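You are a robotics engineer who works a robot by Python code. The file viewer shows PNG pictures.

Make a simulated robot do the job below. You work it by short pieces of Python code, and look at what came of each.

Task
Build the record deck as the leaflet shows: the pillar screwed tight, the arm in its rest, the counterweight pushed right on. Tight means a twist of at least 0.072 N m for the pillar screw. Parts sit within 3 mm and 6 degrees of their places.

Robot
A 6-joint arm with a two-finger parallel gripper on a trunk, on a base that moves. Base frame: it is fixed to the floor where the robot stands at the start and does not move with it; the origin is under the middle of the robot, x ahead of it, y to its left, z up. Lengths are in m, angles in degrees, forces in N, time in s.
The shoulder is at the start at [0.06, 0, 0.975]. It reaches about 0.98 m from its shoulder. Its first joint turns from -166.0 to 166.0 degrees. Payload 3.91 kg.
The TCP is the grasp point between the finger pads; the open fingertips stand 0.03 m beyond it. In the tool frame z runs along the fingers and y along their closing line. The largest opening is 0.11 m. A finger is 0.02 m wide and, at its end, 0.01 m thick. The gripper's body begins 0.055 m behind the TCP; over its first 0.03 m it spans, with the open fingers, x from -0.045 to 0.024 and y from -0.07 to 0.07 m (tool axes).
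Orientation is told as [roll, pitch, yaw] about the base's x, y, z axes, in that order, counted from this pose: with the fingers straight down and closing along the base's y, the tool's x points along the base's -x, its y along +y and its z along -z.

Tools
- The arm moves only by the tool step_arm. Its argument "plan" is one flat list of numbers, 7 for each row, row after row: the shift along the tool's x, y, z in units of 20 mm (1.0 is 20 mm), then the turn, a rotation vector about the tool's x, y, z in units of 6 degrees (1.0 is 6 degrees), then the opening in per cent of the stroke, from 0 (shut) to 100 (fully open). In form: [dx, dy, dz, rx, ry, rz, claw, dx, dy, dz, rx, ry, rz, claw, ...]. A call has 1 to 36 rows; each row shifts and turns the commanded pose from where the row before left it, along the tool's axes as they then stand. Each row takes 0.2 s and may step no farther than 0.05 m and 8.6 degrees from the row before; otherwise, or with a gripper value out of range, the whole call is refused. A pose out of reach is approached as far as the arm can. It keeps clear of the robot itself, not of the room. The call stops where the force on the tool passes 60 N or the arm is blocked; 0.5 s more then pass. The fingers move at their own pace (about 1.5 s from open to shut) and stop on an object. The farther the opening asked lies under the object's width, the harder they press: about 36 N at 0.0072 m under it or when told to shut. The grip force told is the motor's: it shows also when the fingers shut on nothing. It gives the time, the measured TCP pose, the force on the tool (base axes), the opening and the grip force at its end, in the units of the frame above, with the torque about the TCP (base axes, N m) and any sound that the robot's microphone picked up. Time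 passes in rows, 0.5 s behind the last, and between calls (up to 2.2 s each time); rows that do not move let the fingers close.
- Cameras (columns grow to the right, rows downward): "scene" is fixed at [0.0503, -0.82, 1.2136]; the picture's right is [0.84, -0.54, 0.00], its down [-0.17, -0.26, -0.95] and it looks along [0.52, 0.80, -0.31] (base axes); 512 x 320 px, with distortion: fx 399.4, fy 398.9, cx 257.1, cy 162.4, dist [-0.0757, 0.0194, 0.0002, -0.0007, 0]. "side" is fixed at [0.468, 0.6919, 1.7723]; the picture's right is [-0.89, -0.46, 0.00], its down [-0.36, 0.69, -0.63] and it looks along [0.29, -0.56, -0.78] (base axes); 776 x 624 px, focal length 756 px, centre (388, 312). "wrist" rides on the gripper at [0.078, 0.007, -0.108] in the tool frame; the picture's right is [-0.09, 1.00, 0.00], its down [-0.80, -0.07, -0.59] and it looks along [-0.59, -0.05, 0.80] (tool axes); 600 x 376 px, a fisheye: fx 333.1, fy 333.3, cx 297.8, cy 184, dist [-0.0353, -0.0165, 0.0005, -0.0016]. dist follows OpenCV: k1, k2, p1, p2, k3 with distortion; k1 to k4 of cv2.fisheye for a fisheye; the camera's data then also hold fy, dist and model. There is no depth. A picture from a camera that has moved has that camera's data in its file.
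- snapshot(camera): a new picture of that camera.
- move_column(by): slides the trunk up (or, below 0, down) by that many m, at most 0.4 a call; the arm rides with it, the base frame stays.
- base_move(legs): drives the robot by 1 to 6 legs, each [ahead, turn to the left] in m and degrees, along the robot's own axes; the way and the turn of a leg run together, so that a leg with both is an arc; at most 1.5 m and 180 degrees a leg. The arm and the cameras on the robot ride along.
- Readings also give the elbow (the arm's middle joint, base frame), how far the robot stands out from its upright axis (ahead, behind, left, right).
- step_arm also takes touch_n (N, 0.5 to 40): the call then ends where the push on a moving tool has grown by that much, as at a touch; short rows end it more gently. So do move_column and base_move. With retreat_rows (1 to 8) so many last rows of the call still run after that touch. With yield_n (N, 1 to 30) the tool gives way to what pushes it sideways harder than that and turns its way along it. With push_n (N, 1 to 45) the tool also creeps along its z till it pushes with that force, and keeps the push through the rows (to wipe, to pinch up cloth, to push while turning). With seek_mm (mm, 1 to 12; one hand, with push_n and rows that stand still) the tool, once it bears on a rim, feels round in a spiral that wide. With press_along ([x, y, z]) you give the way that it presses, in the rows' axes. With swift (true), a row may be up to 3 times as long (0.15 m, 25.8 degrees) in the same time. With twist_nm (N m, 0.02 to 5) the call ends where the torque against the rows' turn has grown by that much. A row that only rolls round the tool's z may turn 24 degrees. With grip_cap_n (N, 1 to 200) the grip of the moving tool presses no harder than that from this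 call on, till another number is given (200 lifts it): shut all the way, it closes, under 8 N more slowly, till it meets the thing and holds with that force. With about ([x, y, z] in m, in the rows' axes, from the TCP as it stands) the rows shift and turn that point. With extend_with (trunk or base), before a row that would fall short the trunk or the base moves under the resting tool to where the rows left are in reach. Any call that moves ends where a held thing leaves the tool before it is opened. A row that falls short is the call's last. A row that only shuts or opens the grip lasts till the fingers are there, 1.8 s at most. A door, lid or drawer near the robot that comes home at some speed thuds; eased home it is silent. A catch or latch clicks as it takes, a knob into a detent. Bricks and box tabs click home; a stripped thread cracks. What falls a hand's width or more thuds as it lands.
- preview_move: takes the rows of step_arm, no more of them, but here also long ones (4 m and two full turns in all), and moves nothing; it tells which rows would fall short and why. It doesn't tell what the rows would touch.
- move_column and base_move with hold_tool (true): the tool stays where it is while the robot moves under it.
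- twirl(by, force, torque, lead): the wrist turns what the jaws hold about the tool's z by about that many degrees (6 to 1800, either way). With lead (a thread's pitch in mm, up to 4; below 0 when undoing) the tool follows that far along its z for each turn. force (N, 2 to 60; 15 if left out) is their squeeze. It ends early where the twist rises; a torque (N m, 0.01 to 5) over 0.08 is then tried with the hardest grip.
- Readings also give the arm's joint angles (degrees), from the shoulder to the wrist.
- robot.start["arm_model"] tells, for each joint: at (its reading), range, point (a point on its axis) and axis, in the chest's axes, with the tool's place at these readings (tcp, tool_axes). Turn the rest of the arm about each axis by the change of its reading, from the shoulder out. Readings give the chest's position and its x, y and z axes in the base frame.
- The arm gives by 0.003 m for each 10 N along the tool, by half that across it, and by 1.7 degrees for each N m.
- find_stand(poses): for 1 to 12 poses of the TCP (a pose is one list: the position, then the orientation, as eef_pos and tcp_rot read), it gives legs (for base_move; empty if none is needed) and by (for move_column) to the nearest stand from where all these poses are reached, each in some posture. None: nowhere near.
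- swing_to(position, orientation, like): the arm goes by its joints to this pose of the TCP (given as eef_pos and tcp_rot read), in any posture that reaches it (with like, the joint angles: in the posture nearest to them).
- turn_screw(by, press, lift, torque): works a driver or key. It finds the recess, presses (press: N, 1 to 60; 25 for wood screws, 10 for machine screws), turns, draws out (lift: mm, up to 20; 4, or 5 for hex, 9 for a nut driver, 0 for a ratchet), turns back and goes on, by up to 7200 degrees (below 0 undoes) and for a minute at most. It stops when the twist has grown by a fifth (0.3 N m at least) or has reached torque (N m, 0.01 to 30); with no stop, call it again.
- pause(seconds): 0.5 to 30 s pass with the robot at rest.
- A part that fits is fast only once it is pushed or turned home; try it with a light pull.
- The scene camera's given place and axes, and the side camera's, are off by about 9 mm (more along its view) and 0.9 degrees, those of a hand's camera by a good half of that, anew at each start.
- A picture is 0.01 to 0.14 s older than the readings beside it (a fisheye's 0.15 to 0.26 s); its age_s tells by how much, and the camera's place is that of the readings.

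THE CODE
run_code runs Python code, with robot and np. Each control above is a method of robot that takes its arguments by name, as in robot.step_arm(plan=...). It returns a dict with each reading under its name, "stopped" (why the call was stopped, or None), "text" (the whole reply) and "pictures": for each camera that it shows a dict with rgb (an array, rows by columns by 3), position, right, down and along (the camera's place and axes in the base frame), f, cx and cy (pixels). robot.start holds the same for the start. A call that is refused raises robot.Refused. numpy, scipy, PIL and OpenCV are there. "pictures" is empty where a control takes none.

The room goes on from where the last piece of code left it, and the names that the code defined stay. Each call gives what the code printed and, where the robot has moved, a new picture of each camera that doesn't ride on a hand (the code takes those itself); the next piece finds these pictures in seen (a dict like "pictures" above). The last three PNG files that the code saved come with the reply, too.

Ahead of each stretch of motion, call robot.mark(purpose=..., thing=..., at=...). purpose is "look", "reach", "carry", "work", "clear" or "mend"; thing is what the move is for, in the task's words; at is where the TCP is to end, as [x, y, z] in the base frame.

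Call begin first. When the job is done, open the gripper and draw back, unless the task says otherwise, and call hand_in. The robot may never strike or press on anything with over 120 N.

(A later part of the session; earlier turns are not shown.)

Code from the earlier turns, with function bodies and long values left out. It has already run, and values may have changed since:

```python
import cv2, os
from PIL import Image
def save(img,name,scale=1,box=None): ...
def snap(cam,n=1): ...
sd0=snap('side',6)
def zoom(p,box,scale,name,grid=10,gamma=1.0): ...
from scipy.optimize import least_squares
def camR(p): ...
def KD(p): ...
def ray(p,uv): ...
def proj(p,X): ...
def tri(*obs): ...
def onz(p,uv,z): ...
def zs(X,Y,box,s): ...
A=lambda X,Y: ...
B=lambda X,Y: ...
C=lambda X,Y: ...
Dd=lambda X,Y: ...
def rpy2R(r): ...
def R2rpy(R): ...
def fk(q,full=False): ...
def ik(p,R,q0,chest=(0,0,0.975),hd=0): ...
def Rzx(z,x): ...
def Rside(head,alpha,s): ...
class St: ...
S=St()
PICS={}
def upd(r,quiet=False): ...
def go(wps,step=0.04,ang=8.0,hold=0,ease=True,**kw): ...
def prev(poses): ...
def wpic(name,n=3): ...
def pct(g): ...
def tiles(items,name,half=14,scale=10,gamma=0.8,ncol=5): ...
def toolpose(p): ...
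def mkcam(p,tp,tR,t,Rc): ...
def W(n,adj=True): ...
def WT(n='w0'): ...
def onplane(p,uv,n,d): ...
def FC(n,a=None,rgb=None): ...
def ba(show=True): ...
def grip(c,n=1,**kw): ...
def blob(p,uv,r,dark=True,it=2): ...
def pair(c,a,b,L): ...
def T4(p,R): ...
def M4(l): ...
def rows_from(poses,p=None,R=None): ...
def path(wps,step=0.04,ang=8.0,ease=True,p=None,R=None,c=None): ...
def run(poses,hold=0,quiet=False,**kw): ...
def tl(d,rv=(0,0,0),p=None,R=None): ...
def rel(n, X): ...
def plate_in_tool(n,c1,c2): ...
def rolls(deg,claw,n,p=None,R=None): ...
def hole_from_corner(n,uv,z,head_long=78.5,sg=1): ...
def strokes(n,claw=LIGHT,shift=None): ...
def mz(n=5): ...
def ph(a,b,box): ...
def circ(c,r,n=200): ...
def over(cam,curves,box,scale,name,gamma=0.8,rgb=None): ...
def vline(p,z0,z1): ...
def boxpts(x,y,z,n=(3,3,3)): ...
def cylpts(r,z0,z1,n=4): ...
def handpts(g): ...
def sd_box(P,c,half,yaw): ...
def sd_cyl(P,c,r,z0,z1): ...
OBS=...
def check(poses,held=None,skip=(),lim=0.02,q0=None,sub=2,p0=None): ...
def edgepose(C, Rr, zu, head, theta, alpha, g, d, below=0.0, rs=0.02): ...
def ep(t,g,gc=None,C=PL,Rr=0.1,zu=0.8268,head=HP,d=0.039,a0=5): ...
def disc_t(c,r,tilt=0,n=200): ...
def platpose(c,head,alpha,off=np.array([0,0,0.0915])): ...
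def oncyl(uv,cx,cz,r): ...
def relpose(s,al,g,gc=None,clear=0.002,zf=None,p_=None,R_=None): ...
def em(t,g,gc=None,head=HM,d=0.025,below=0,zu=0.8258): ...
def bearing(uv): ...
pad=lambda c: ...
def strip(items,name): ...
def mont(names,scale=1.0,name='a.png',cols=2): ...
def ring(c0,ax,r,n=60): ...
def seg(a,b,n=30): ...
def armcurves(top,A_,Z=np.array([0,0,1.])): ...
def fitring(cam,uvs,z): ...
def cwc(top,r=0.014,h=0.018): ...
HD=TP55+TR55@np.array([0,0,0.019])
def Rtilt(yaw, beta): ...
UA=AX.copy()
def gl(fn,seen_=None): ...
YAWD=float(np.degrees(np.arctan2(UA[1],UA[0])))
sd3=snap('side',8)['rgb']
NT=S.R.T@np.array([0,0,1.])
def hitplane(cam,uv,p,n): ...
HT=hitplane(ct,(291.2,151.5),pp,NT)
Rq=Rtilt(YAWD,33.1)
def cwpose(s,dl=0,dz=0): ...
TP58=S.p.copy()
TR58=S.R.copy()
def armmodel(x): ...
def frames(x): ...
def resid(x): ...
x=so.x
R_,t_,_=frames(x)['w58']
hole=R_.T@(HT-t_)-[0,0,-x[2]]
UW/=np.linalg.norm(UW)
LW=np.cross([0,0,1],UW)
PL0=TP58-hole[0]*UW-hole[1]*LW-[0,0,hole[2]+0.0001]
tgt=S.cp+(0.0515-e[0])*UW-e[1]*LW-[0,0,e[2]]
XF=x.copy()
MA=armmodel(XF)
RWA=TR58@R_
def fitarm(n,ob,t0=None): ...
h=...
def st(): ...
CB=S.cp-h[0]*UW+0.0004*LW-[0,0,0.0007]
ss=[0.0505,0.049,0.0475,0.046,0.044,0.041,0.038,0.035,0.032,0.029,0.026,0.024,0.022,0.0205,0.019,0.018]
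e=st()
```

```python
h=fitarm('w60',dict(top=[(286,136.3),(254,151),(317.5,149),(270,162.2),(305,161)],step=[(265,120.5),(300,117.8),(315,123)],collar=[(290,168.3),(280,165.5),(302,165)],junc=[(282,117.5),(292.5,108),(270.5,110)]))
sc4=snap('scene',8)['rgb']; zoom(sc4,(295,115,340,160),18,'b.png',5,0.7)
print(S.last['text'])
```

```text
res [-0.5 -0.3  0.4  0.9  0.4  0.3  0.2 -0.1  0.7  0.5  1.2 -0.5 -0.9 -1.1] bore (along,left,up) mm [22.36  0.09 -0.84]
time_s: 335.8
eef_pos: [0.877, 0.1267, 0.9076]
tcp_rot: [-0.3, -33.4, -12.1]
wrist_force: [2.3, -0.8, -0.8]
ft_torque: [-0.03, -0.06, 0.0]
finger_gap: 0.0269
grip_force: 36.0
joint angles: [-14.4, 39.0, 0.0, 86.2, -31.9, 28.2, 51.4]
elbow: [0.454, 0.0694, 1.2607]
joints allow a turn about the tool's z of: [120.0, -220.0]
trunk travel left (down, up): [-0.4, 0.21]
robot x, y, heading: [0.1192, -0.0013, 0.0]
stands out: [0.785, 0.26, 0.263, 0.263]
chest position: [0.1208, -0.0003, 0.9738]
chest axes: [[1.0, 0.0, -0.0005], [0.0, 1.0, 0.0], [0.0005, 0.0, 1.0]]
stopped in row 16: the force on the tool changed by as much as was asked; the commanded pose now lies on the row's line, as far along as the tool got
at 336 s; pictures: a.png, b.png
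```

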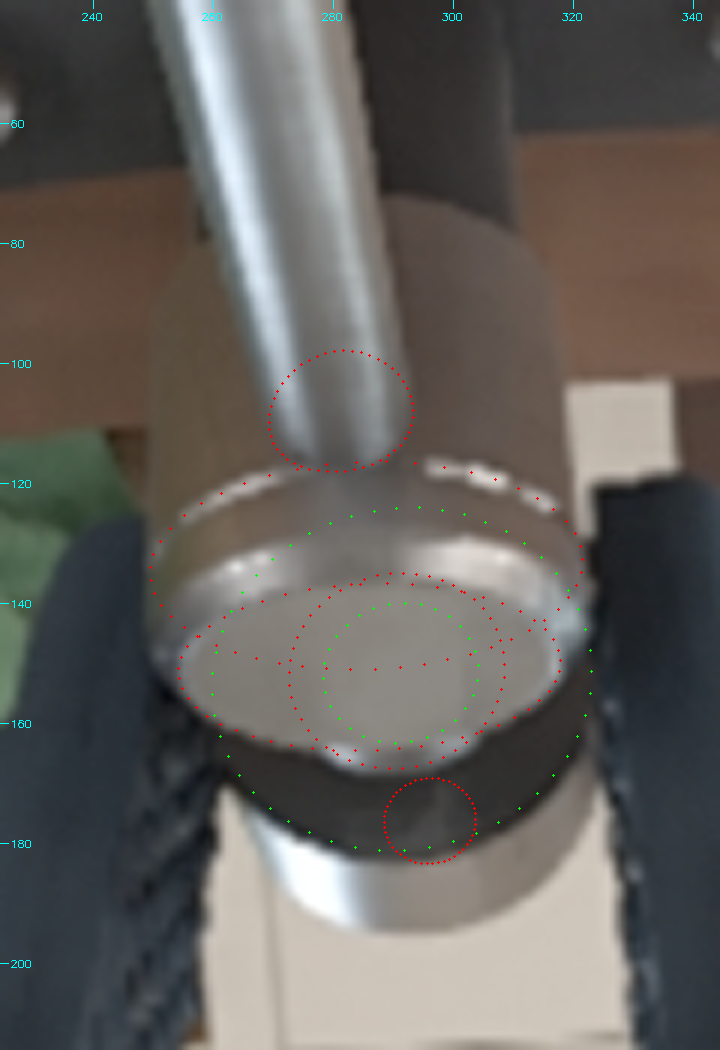

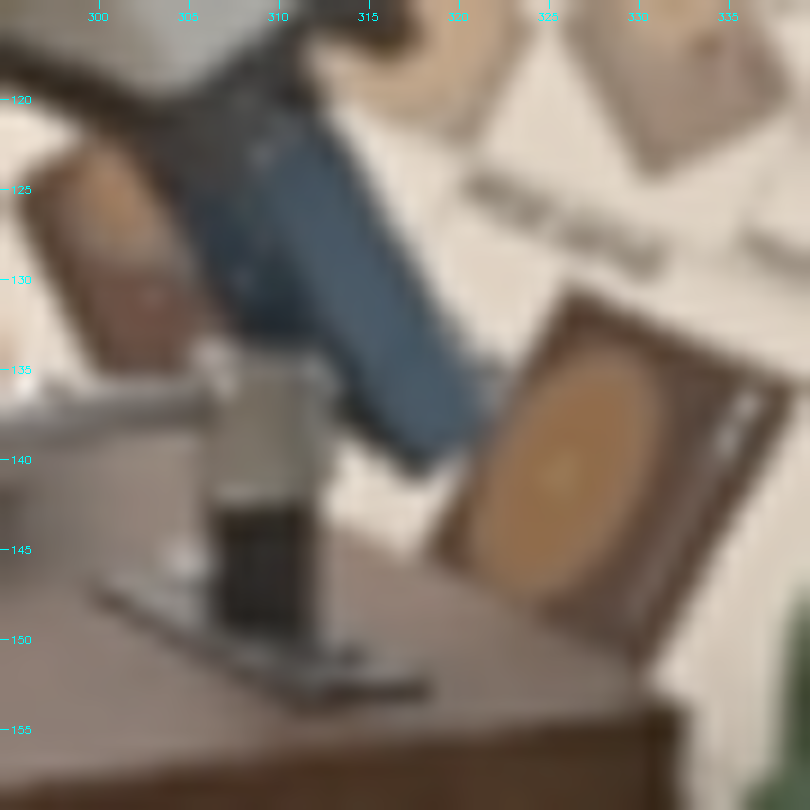

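```python
c0=S.cp.copy()
run([(c0-d*UW+[0,0,0.08*d],Rq,0) for d in (0.001,0.002,0.003,0.004,0.005,0.006,0.007)],hold=1,touch_n=10); e=st(); print('cmd s',(S.cp-CB)@UW)
print([k for k in S.last if k not in ('pictures','text')], S.last['text'][-250:])
p=wpic('w61',5)
sd4=snap('side',6)['rgb']; print('deck shift px',ph(sd3,sd4,(200,440,400,590)))
a=zoom(PICS['w60'],(220,40,360,240),5,'w.png',20,0.7); b=zoom(p,(220,40,360,240),5,'w.png',20,0.7); Image.fromarray(np.hstack([a,b])).save('w.png')
```

```text
t 337.5 p [0.8769, 0.1265, 0.9072] r [-0.2, -33.5, -12.1] F [4.1, -0.3, -2.0] M [0.03, -0.01, -0.01] gap 0.0269 grip 36.2 q [-14.4, 38.9, 0.0, 86.5, -32.5, 27.7, 51.9] stop stopped in row 6: the force on the tool changed by as much as was asked; the commanded pose now lies on the row's line, as far along as the tool got ["joints allow a turn about the tool's z of: [120.0, -220.0]", "stopped in row 6: the force on the tool changed by as much as was asked; the commanded pose now lies on the row's line, as far along as the tool got"]
   meas-cmd [-0.1 -0.4  0.4] [-0.25 -0.36 -0.21]
   bore by pose: along 22.2 left 1.8 up -1.7  F(al,left,up) [ 4.1  0.6 -1.6]
cmd s 0.02229999999999997
['stopped', 'time_s', 'eef_pos', 'tcp_rot', 'wrist_force', 'ft_torque', 'finger_gap', 'grip_force', 'joint angles', 'elbow', "joints allow a turn about the tool's z of", 'trunk travel left (down, up)', 'robot x, y, heading', 'stands out', 'chest position', 'chest axes', 'stopped in row 6'] .1209, -0.0002, 0.9738]
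chest axes: [[1.0, 0.0, -0.0007], [0.0, 1.0, -0.0001], [0.0007, 0.0001, 1.0]]
stopped in row 6: the force on the tool changed by as much as was asked; the commanded pose now lies on the row's line, as far along as the tool got
w61 cam in tool [ 0.0791  0.0055 -0.1079] [-0.0084 -0.146  -0.1223]
deck shift px [-0.0107 -0.0288]
at 337 s; pictures: scene, side, w.png
```

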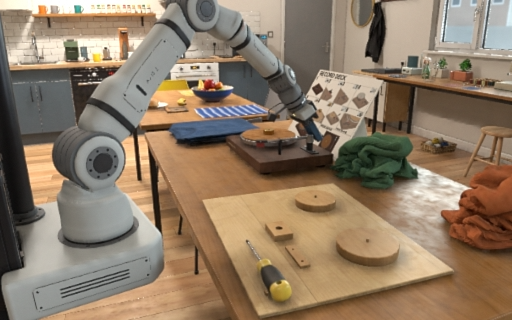

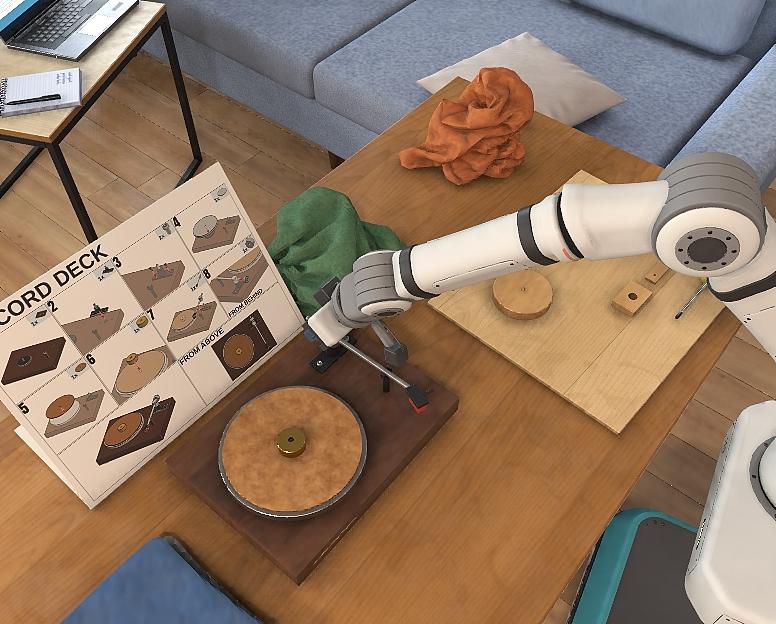

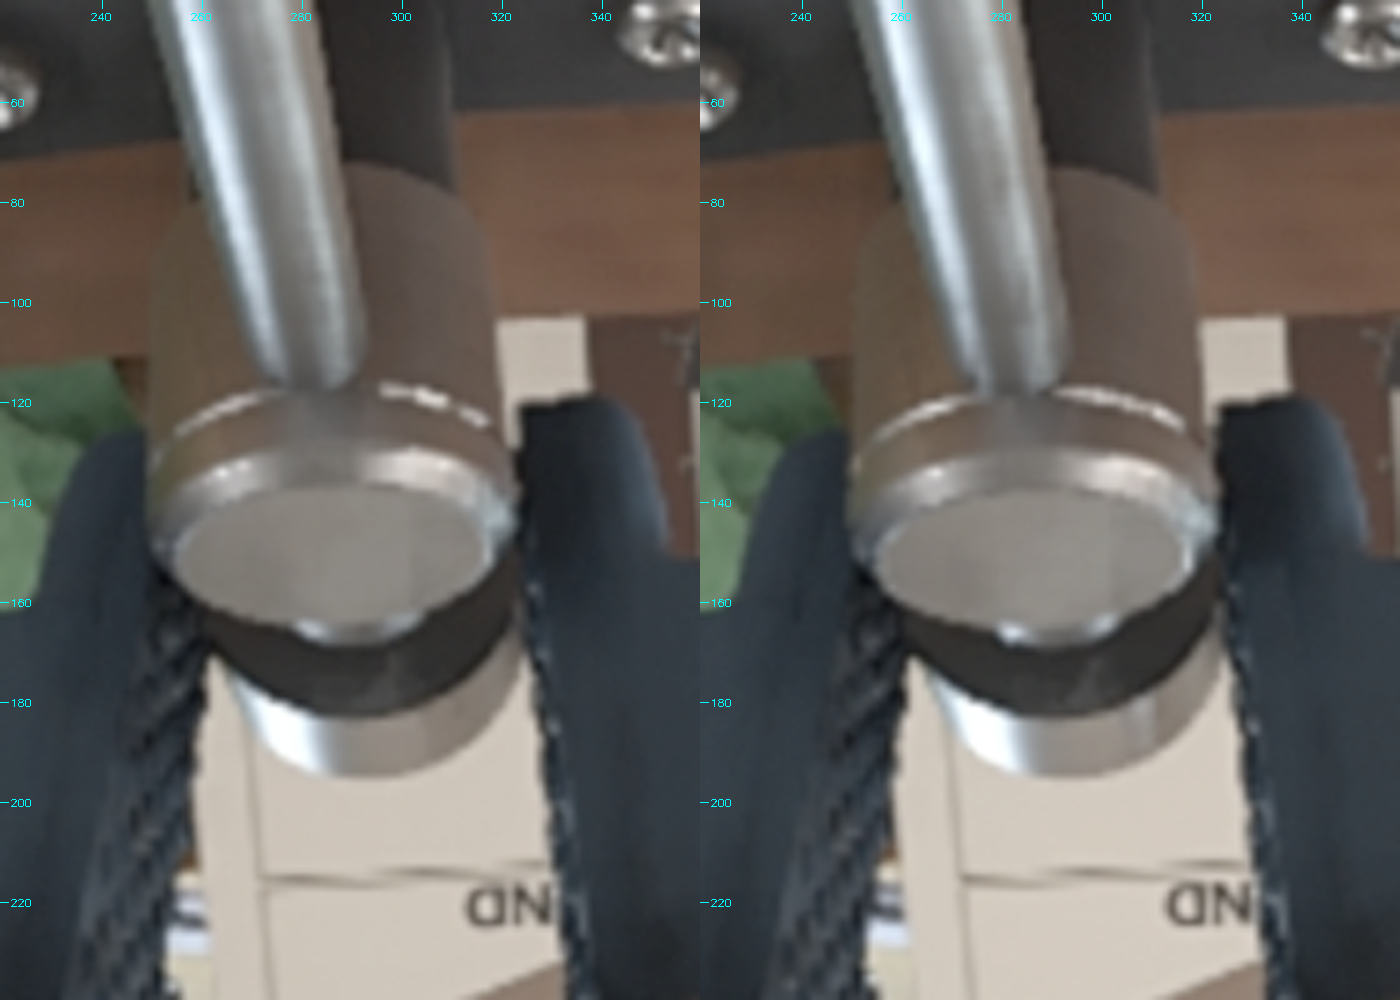

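```python
c0=S.cp.copy()
run([(c0+d*UW-[0,0,0.0003],Rq,0) for d in (0.001,0.002,0.003,0.0038)],hold=3,touch_n=8); e=st(); print('cmd s',(S.cp-CB)@UW)
print(S.last['text'][-200:])
p=wpic('w62',5)
a=zoom(PICS['w61'],(220,40,360,240),5,'w.png',20,0.7); b=zoom(p,(220,40,360,240),5,'w.png',20,0.7); Image.fromarray(np.hstack([a,b])).save('w.png')
print('hub shift px',ph(PICS['w61']['rgb'],p['rgb'],(255,110,320,160)),'weight shift px',ph(PICS['w61']['rgb'],p['rgb'],(262,173,322,200)))
```

```text
t 339.0 p [0.8796, 0.126, 0.9066] r [0.0, -33.0, -12.2] F [0.1, 0.5, 0.2] M [0.05, -0.01, 0.02] gap 0.0269 grip 35.6 q [-14.2, 39.4, 0.0, 85.7, -30.9, 28.1, 50.4] stop None ['mean force: [-0.01, -0.03, 0.0]', "joints allow a turn about the tool's z of: [120.0, -220.0]"]
   meas-cmd [-1.1 -0.1  0.1] [ 0.02  0.1  -0.2 ]
   bore by pose: along 24.8 left 1.9 up -2.4  F(al,left,up) [-0.  -0.   0.4]
cmd s 0.026099999999999957
ot x, y, heading: [0.1192, -0.0013, 0.0]
stands out: [0.787, 0.26, 0.263, 0.263]
chest position: [0.1206, -0.0002, 0.9739]
chest axes: [[1.0, 0.0, -0.0002], [0.0, 1.0, -0.0001], [0.0002, 0.0001, 1.0]]
w62 cam in tool [ 0.079   0.0064 -0.1082] [ 0.0141 -0.1196 -0.1372]
hub shift px [ 0.092  -2.4044] weight shift px [0.0585 0.0028]
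at 339 s; pictures: scene, side, w.png
```

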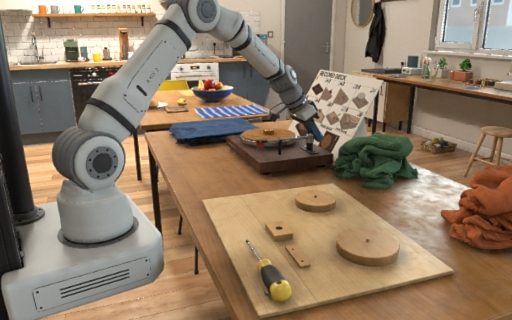

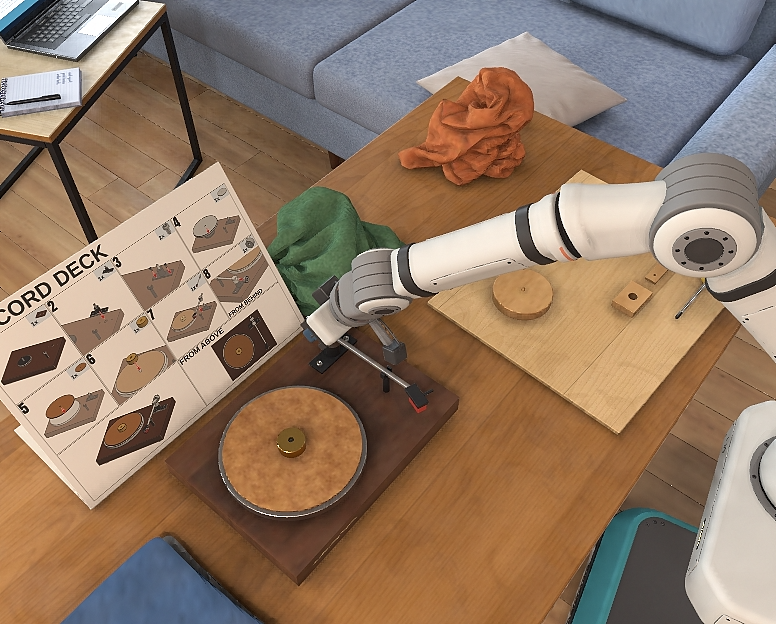

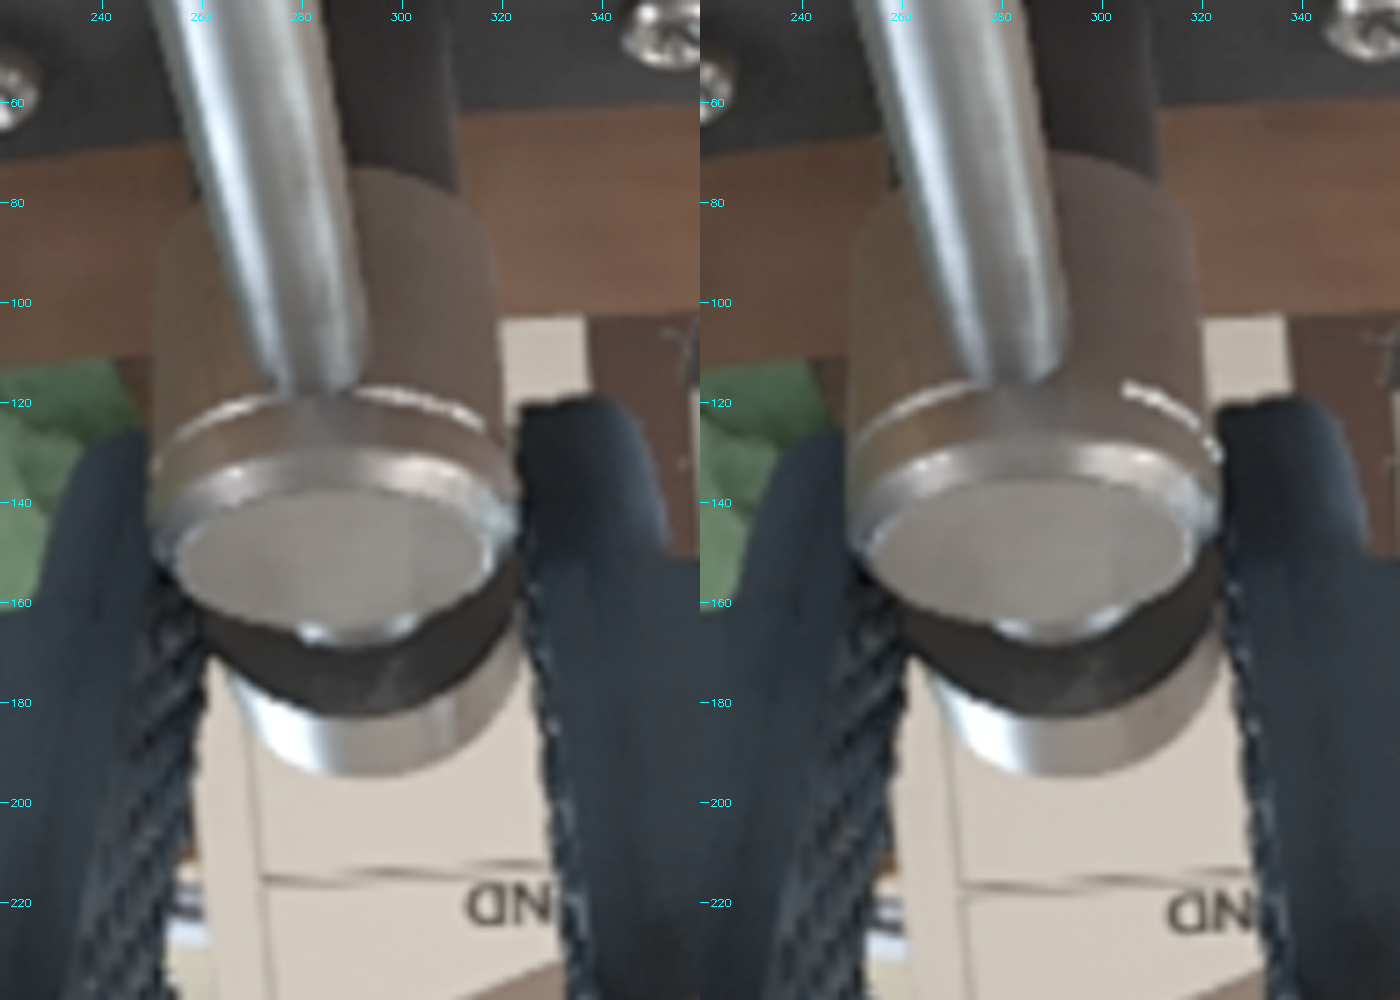

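```python
c0=S.cp.copy()
run([(c0-d*UW,Rq,0) for d in (0.002,0.004,0.0055,0.007,0.008,0.009,0.010,0.011,0.012)],hold=1,touch_n=17); e=st(); print('cmd s',(S.cp-CB)@UW)
print([k for k in S.last if k not in ('pictures','text')], S.last['text'][-250:])
p=wpic('w63',5)
sd4=snap('side',6)['rgb']; print('deck shift px',ph(sd3,sd4,(200,440,400,590)),'headshell',ph(sd3,sd4,(400,378,440,418)))
a=zoom(PICS['w61'],(220,40,360,240),5,'w.png',20,0.7); b=zoom(p,(220,40,360,240),5,'w.png',20,0.7); Image.fromarray(np.hstack([a,b])).save('w.png')
print('hub shift px',ph(PICS['w61']['rgb'],p['rgb'],(255,110,320,160)),'weight shift px',ph(PICS['w61']['rgb'],p['rgb'],(262,173,322,200)))
```

```text
t 341.2 p [0.8773, 0.1251, 0.9066] r [0.2, -33.7, -12.2] F [2.8, 0.8, -0.7] M [0.02, -0.02, 0.0] gap 0.0269 grip 36.4 q [-14.3, 38.8, 0.0, 86.8, -32.3, 27.1, 51.8] stop stopped in row 8: the force on the tool changed by as much as was asked; the commanded pose now lies on the row's line, as far along as the tool got ["joints allow a turn about the tool's z of: [120.0, -220.0]", "stopped in row 8: the force on the tool changed by as much as was asked; the commanded pose now lies on the row's line, as far along as the tool got"]
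   meas-cmd [-0.4 -1.7  0.1] [ 0.04 -0.62 -0.09]
   bore by pose: along 23.0 left 0.6 up -2.2  F(al,left,up) [ 2.6  1.4 -0.3]
cmd s 0.022999999999999902
['stopped', 'time_s', 'eef_pos', 'tcp_rot', 'wrist_force', 'ft_torque', 'finger_gap', 'grip_force', 'joint angles', 'elbow', "joints allow a turn about the tool's z of", 'trunk travel left (down, up)', 'robot x, y, heading', 'stands out', 'chest position', 'chest axes', 'stopped in row 8'] -0.0002, 0.9738]
chest axes: [[1.0, -0.0001, -0.0007], [0.0001, 1.0, -0.0001], [0.0007, 0.0001, 1.0]]
stopped in row 8: the force on the tool changed by as much as was asked; the commanded pose now lies on the row's line, as far along as the tool got
w63 cam in tool [ 0.0799  0.0071 -0.109 ] [ 0.0562 -0.0887 -0.0354]
deck shift px [ 0.023  -0.0131] headshell [-0.2484  0.4498]
hub shift px [1.5373 0.0966] weight shift px [-0.0289 -0.0075]
at 341 s; pictures: scene, side, w.png
```

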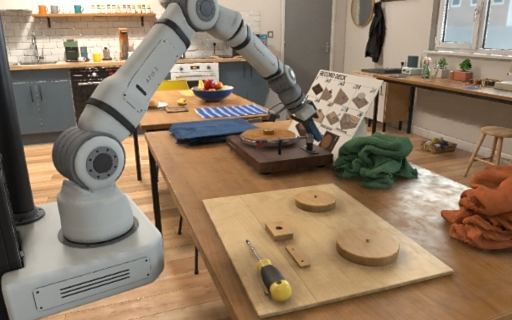

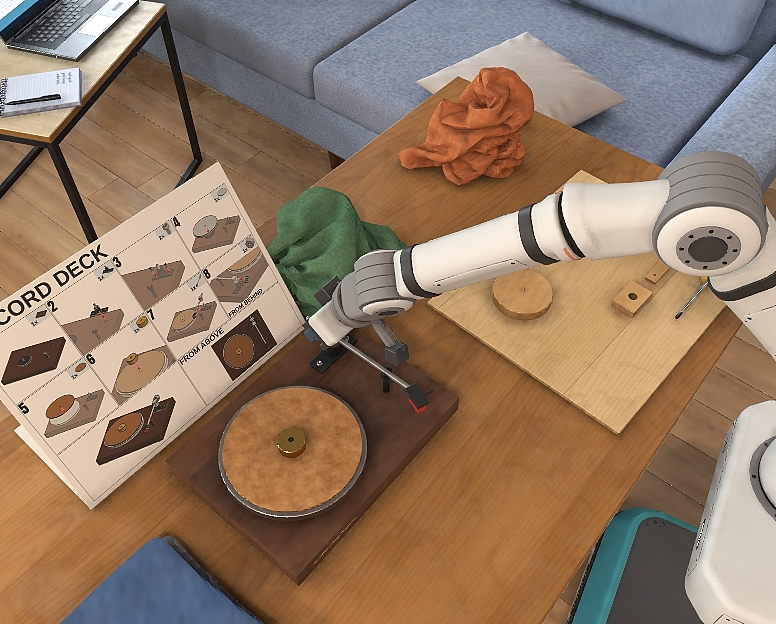

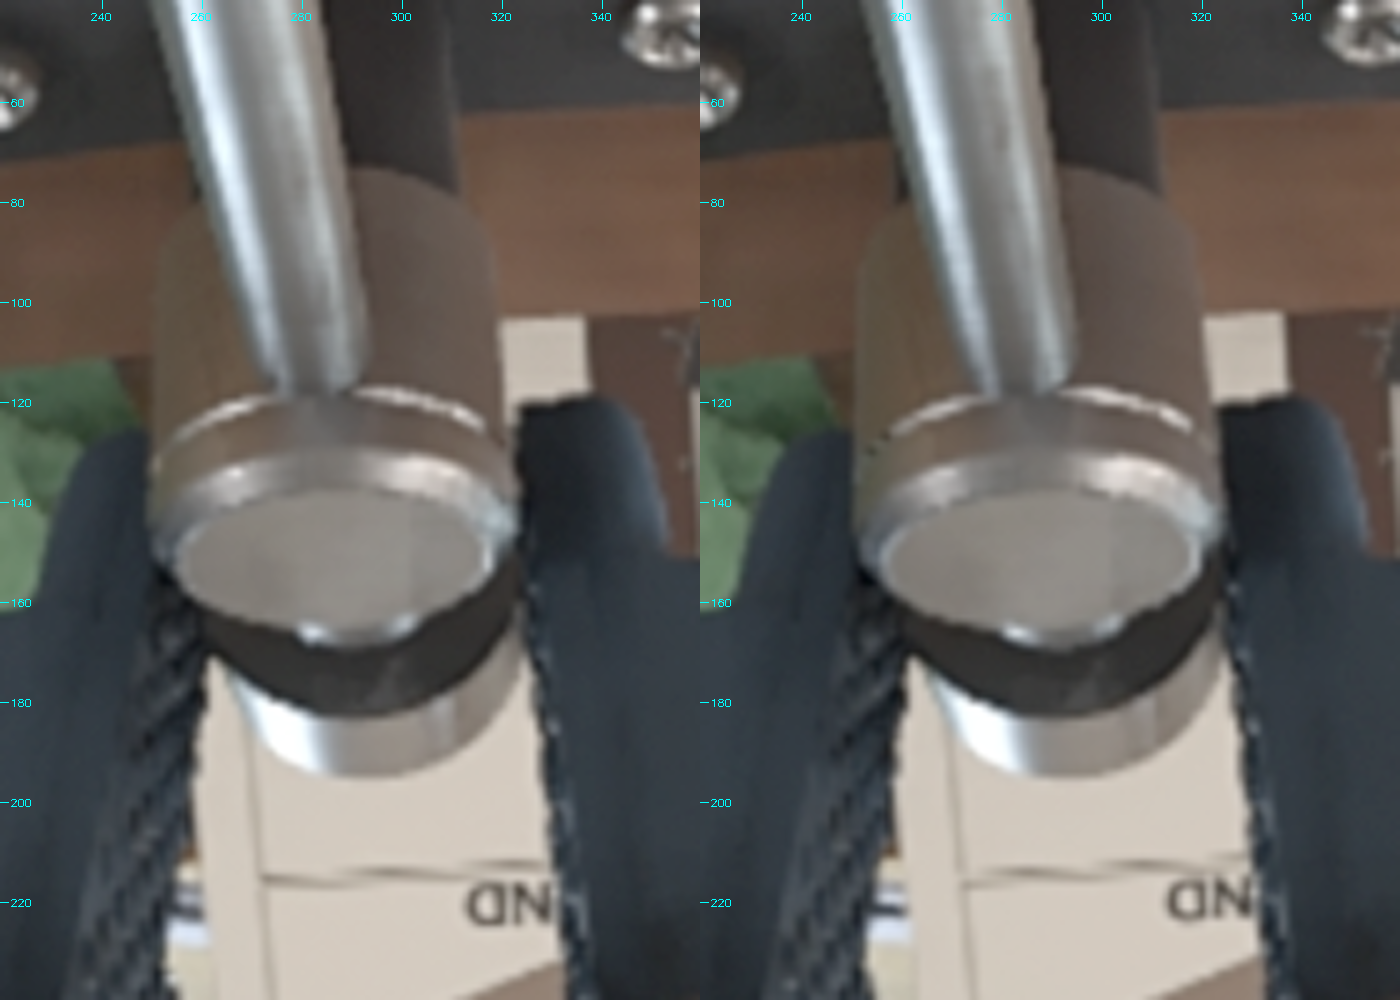

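```python
c0=S.cp.copy(); END=np.array([0.76,0.09,1.03])
robot.mark(purpose='clear',thing='counterweight',at=[float(v) for v in END])
grip(45); grip(45,2)
p=wpic('w64',5)
a=zoom(PICS['w63'],(220,40,360,240),5,'w.png',20,0.7); b=zoom(p,(220,40,360,240),5,'w.png',20,0.7); Image.fromarray(np.hstack([a,b])).save('w.png')
print('hub shift px',ph(PICS['w63']['rgb'],p['rgb'],(262,110,315,160)),'weight shift px',ph(PICS['w63']['rgb'],p['rgb'],(270,173,315,200)))
OBS['cw']=lambda P:sd_box(P,HD+0.029*UA,np.array([0.009,0.014,0.014]),YAWD)
pl=path([(c0+[0,0,0.036]-0.008*UW,Rq,45),(c0+[0,0,0.08]-0.045*UW,Rtilt(YAWD,26),65),(END,Rtilt(YAWD,12),100)],step=0.03,ang=7,c=45)
check(pl,lim=0.03); print(len(pl))
```

```text
t 341.9 p [0.875, 0.1263, 0.9073] r [-0.1, -33.2, -12.0] F [-0.5, -0.2, 0.6] M [0.0, -0.04, 0.0] gap 0.0501 grip 0.1 q [-14.3, 38.9, 0.0, 86.6, -31.5, 27.9, 51.0] stop None ['mean force: [1.09, 0.17, -0.2]', "joints allow a turn about the tool's z of: [120.0, -220.0]"]
t 342.4 p [0.8751, 0.1262, 0.9072] r [-0.1, -33.2, -12.0] F [-0.6, 0.8, 0.3] M [-0.02, 0.01, 0.01] gap 0.0501 grip 0.0 q [-14.3, 38.9, 0.0, 86.6, -31.5, 27.9, 50.9] stop None ['mean force: [0.13, 0.02, -0.04]', "joints allow a turn about the tool's z of: [120.0, -220.0]"]
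w64 cam in tool [ 0.0784  0.0059 -0.1065] [0.0225 0.098  0.0312]
hub shift px [1.3773 3.6723] weight shift px [1.1886 1.3625]
q min [-15.  23.   0.  85. -30.  29.  25.] max [-10.  38.   0.  89.  -5.  58.  49.] end [-10.  23.   0.  89.  -5.  58.  25.] max step [2. 2. 0. 1. 6. 5. 5.]
[((0.0101, 2), ('fin-1', 'cw')), ((0.0114, 1), ('fin+1', 'cw')), ((0.0121, 1), ('fin-1', 'arm')), ((0.013300000000000001, 1), ('fin+1', 'arm')), ((0.0143, 1), ('fin-1', 'pillar')), ((0.0169, 1), ('fin+1', 'pillar'))]
9
at 342 s; pictures: scene, side, w.png
```

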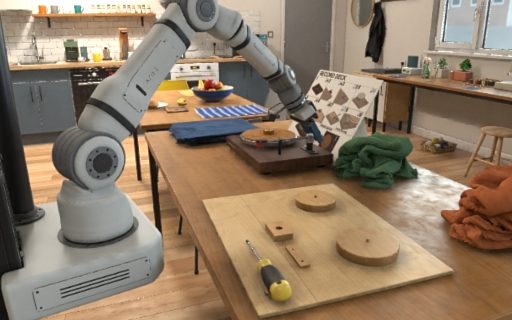

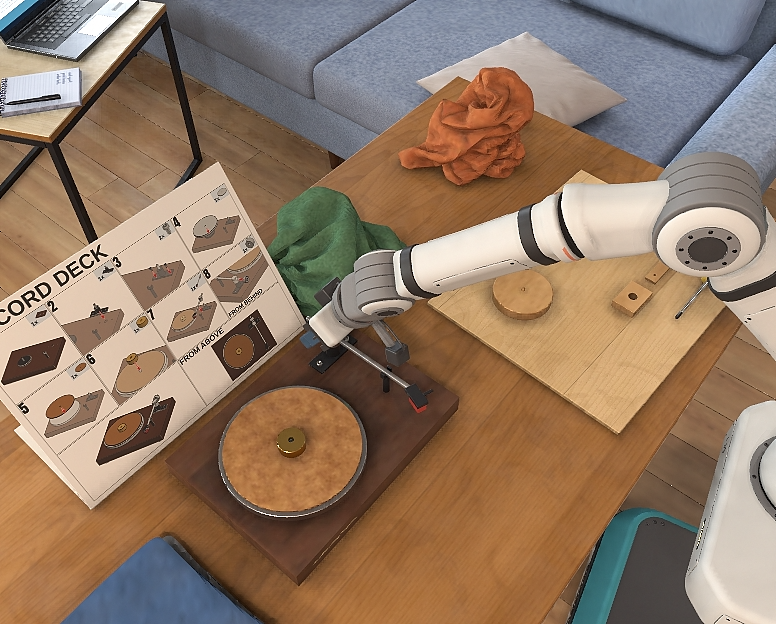

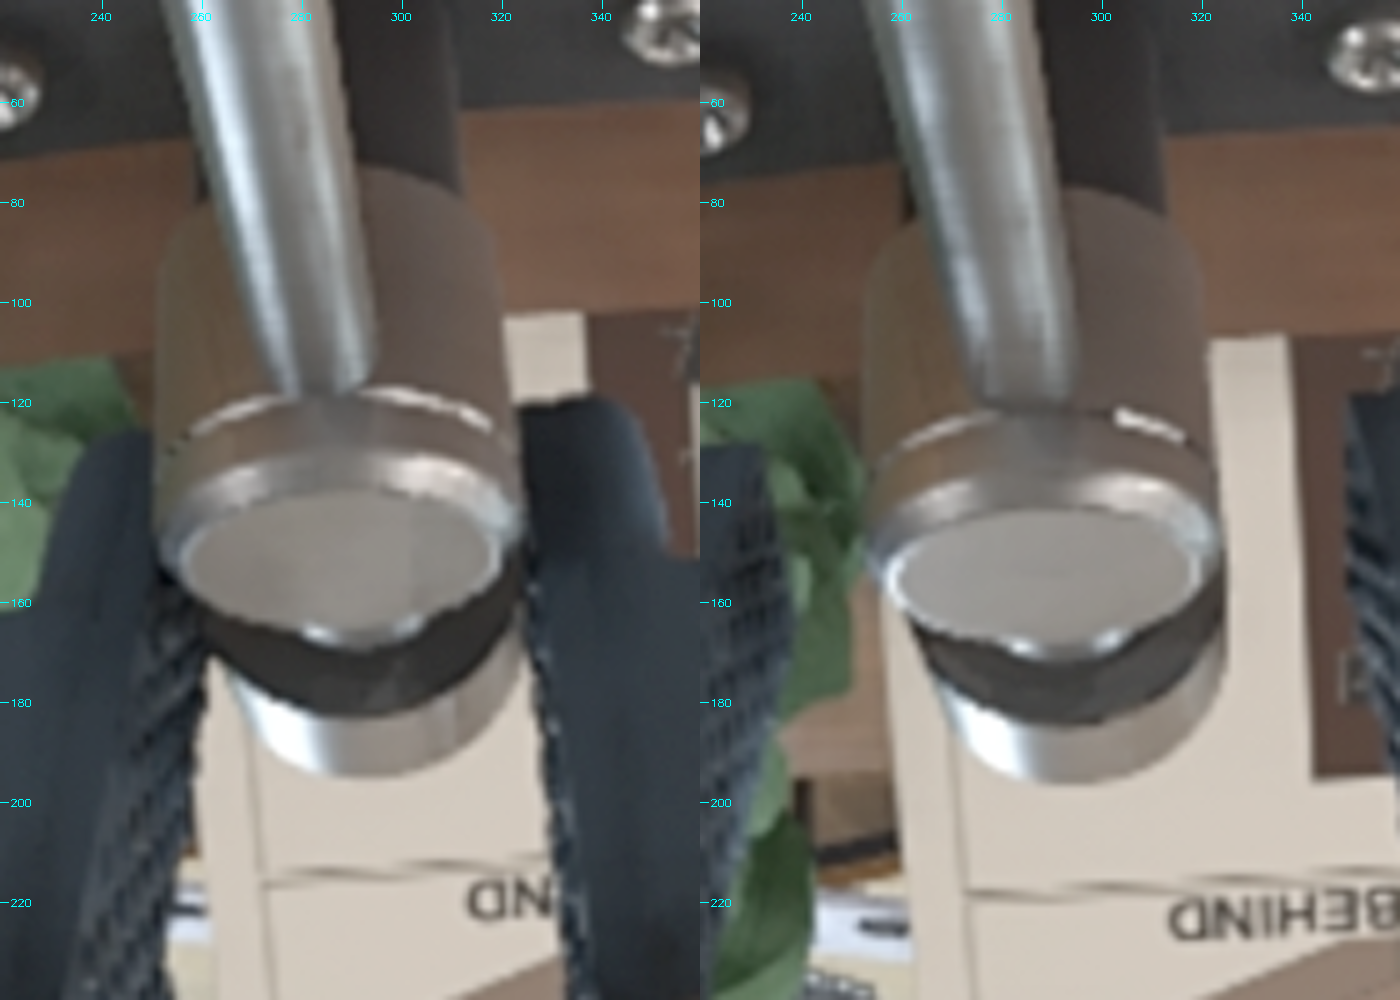

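```python
run(pl,hold=2)
p=wpic('w65',6); zoom(p,(0,0,600,376),2,'w.png',50,0.8)
sd5=snap('side',10)['rgb']; sc5=snap('scene',10)['rgb']
zoom(sd5,(205,295,465,535),4,'a.png',20,0.8)
zoom(sc5,(225,115,340,175),10,'b.png',10,0.8)
```

```text
t 344.8 p [0.7573, 0.0902, 1.0303] r [0.0, -12.4, -11.8] F [0.0, 0.2, 0.0] M [0.03, 0.0, -0.02] gap 0.1077 grip 0.0 q [-10.5, 22.0, 0.0, 89.7, -5.6, 56.9, 24.9] stop None ['mean force: [0.04, 0.14, -0.18]', "joints allow a turn about the tool's z of: [140.0, -190.0]"]
   meas-cmd [-2.7  0.2  0.3] [-0.08 -0.39  0.2 ]
w65 cam in tool [ 0.0793  0.0071 -0.1077] [-0.1283 -0.0326 -0.0154]
at 345 s; pictures: scene, side, w.png, a.png, b.png
```

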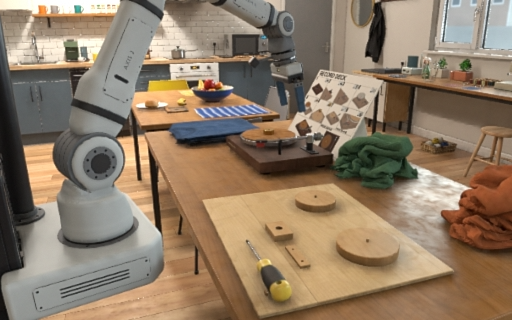

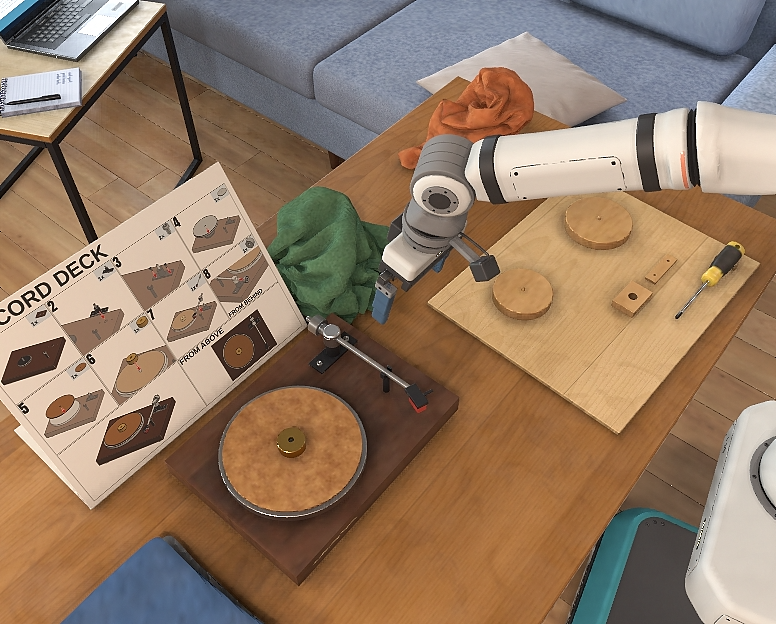

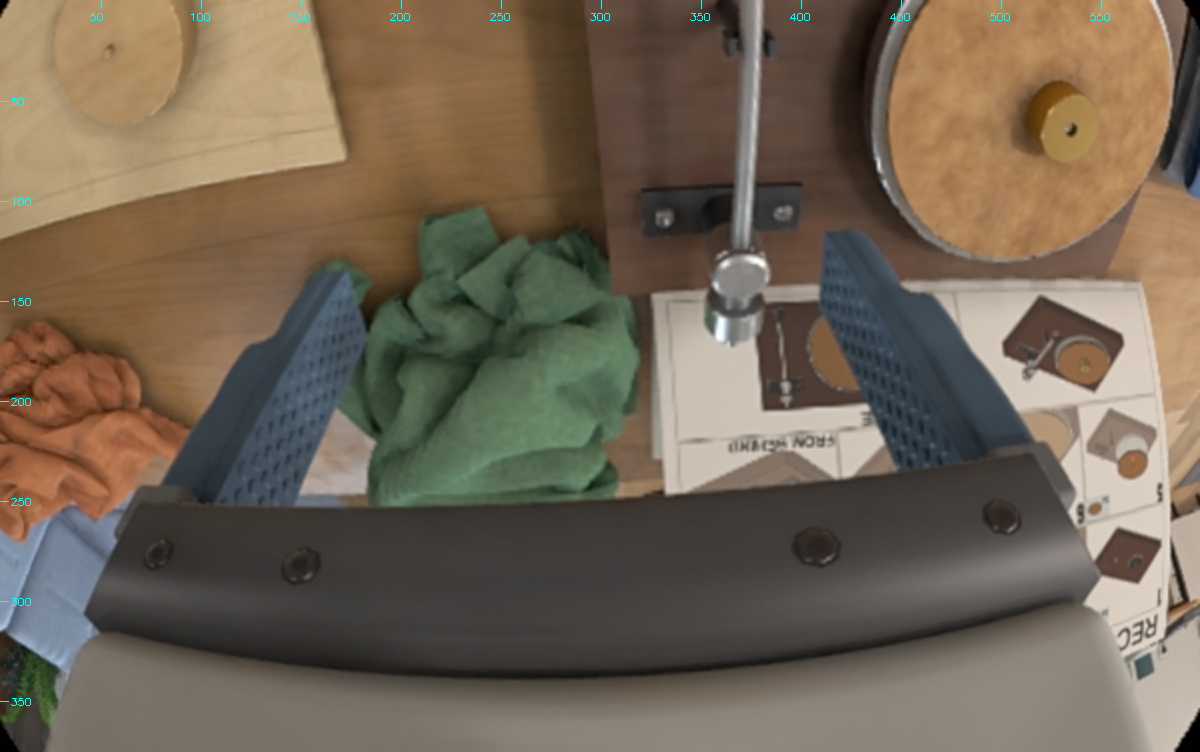

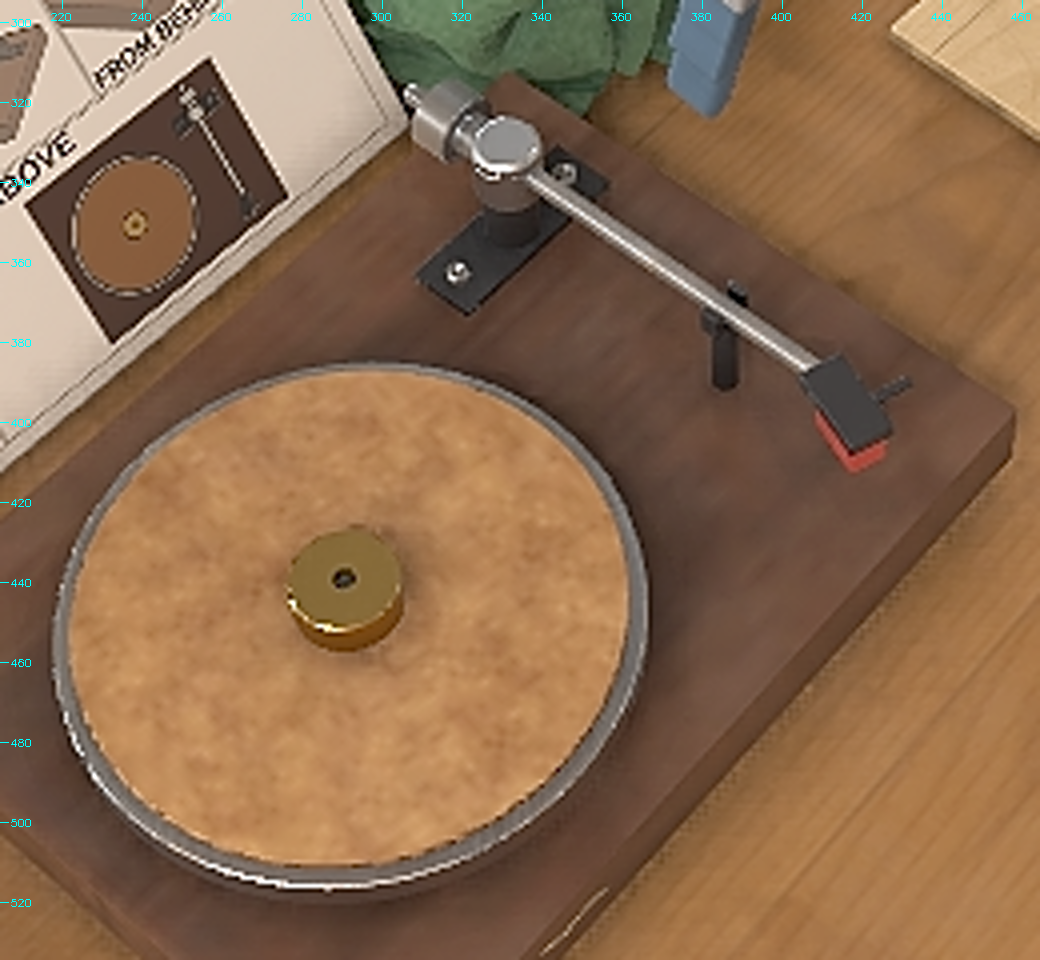

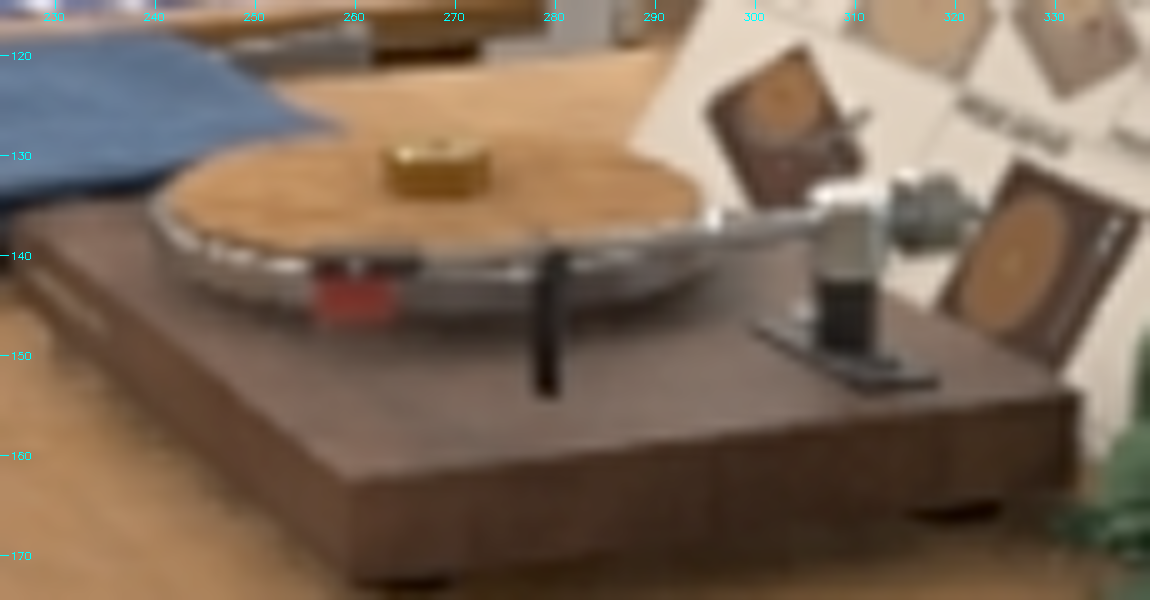

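```python
HB=TP58+TR58@XF[10:13]
def model(top,s0=0.020,L=0.0175):
    ax=top-[0,0,XF[2]]
    return [(ring(top,[0,0,1],.011,30),(255,0,0)),(ring(ax+0.020*UW,UW,.0075,20),(255,255,0)),(ring(ax+s0*UW-[0,0,.0005],UW,.0137,40),(0,255,0)),(ring(ax+(s0+L)*UW-[0,0,.0005],UW,.0137,40),(0,255,255)),(ring(ax+0.0492*UW,UW,.0038,12),(255,0,255))]
cs=FC('sd',rgb=sd5); cw_=W('w65')
ims=[]
for cam,uv,box,scl in ((cs,(330.7,330.0),(298,305,348,355),12),(cw_,(370.8,137.3),(340,118,400,178),10)):
    d=ray(cam,uv); t_=(HB-cam['position'])@d; top=cam['position']+t_*d; print('shift mm',np.round((top-HB)*1000,1))
    raw=zoom(cam['rgb'],box,scl,'a.png',0,0.8); over(cam,model(top),box,scl,'a.png'); ims.append(np.hstack([raw,np.array(Image.open('a.png'))]))
Image.fromarray(np.vstack(ims)).save('a.png')
s0_=sd0 if isinstance(sd0,np.ndarray) else sd0['rgb']
D=np.abs(cv2.GaussianBlur(sd5,(3,3),0).astype(int)-cv2.GaussianBlur(s0_,(3,3),0).astype(int)).max(2); Image.fromarray(np.clip(D*4,0,255).astype(np.uint8)).save('b.png')
for n,bx in dict(leaflet=(40,240,220,420),green=(275,185,350,260),orange=(450,70,530,105),driver=(690,240,745,300),board=(600,400,640,440),deck=(250,540,380,590),blue=(120,530,260,620)).items():
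    try: print(n,np.round(ph(s0_,sd5,bx),2))
    except Exception as ex: print(n,'n/a')
zoom(PICS['w58'],(335,60,425,175),8,'c.png',0,0.8)
```

```text
shift mm [1.5 0.8 0.2]
shift mm [-1.7  2.3 -1.4]
leaflet [-0.  0.]
green [-0.    0.01]
orange [ 0. -0.]
driver [ 0.02 -0.02]
board [ 0.06 -0.25]
deck [-0.    0.02]
blue [0.02 0.  ]
at 345 s; pictures: a.png, b.png, c.png
```

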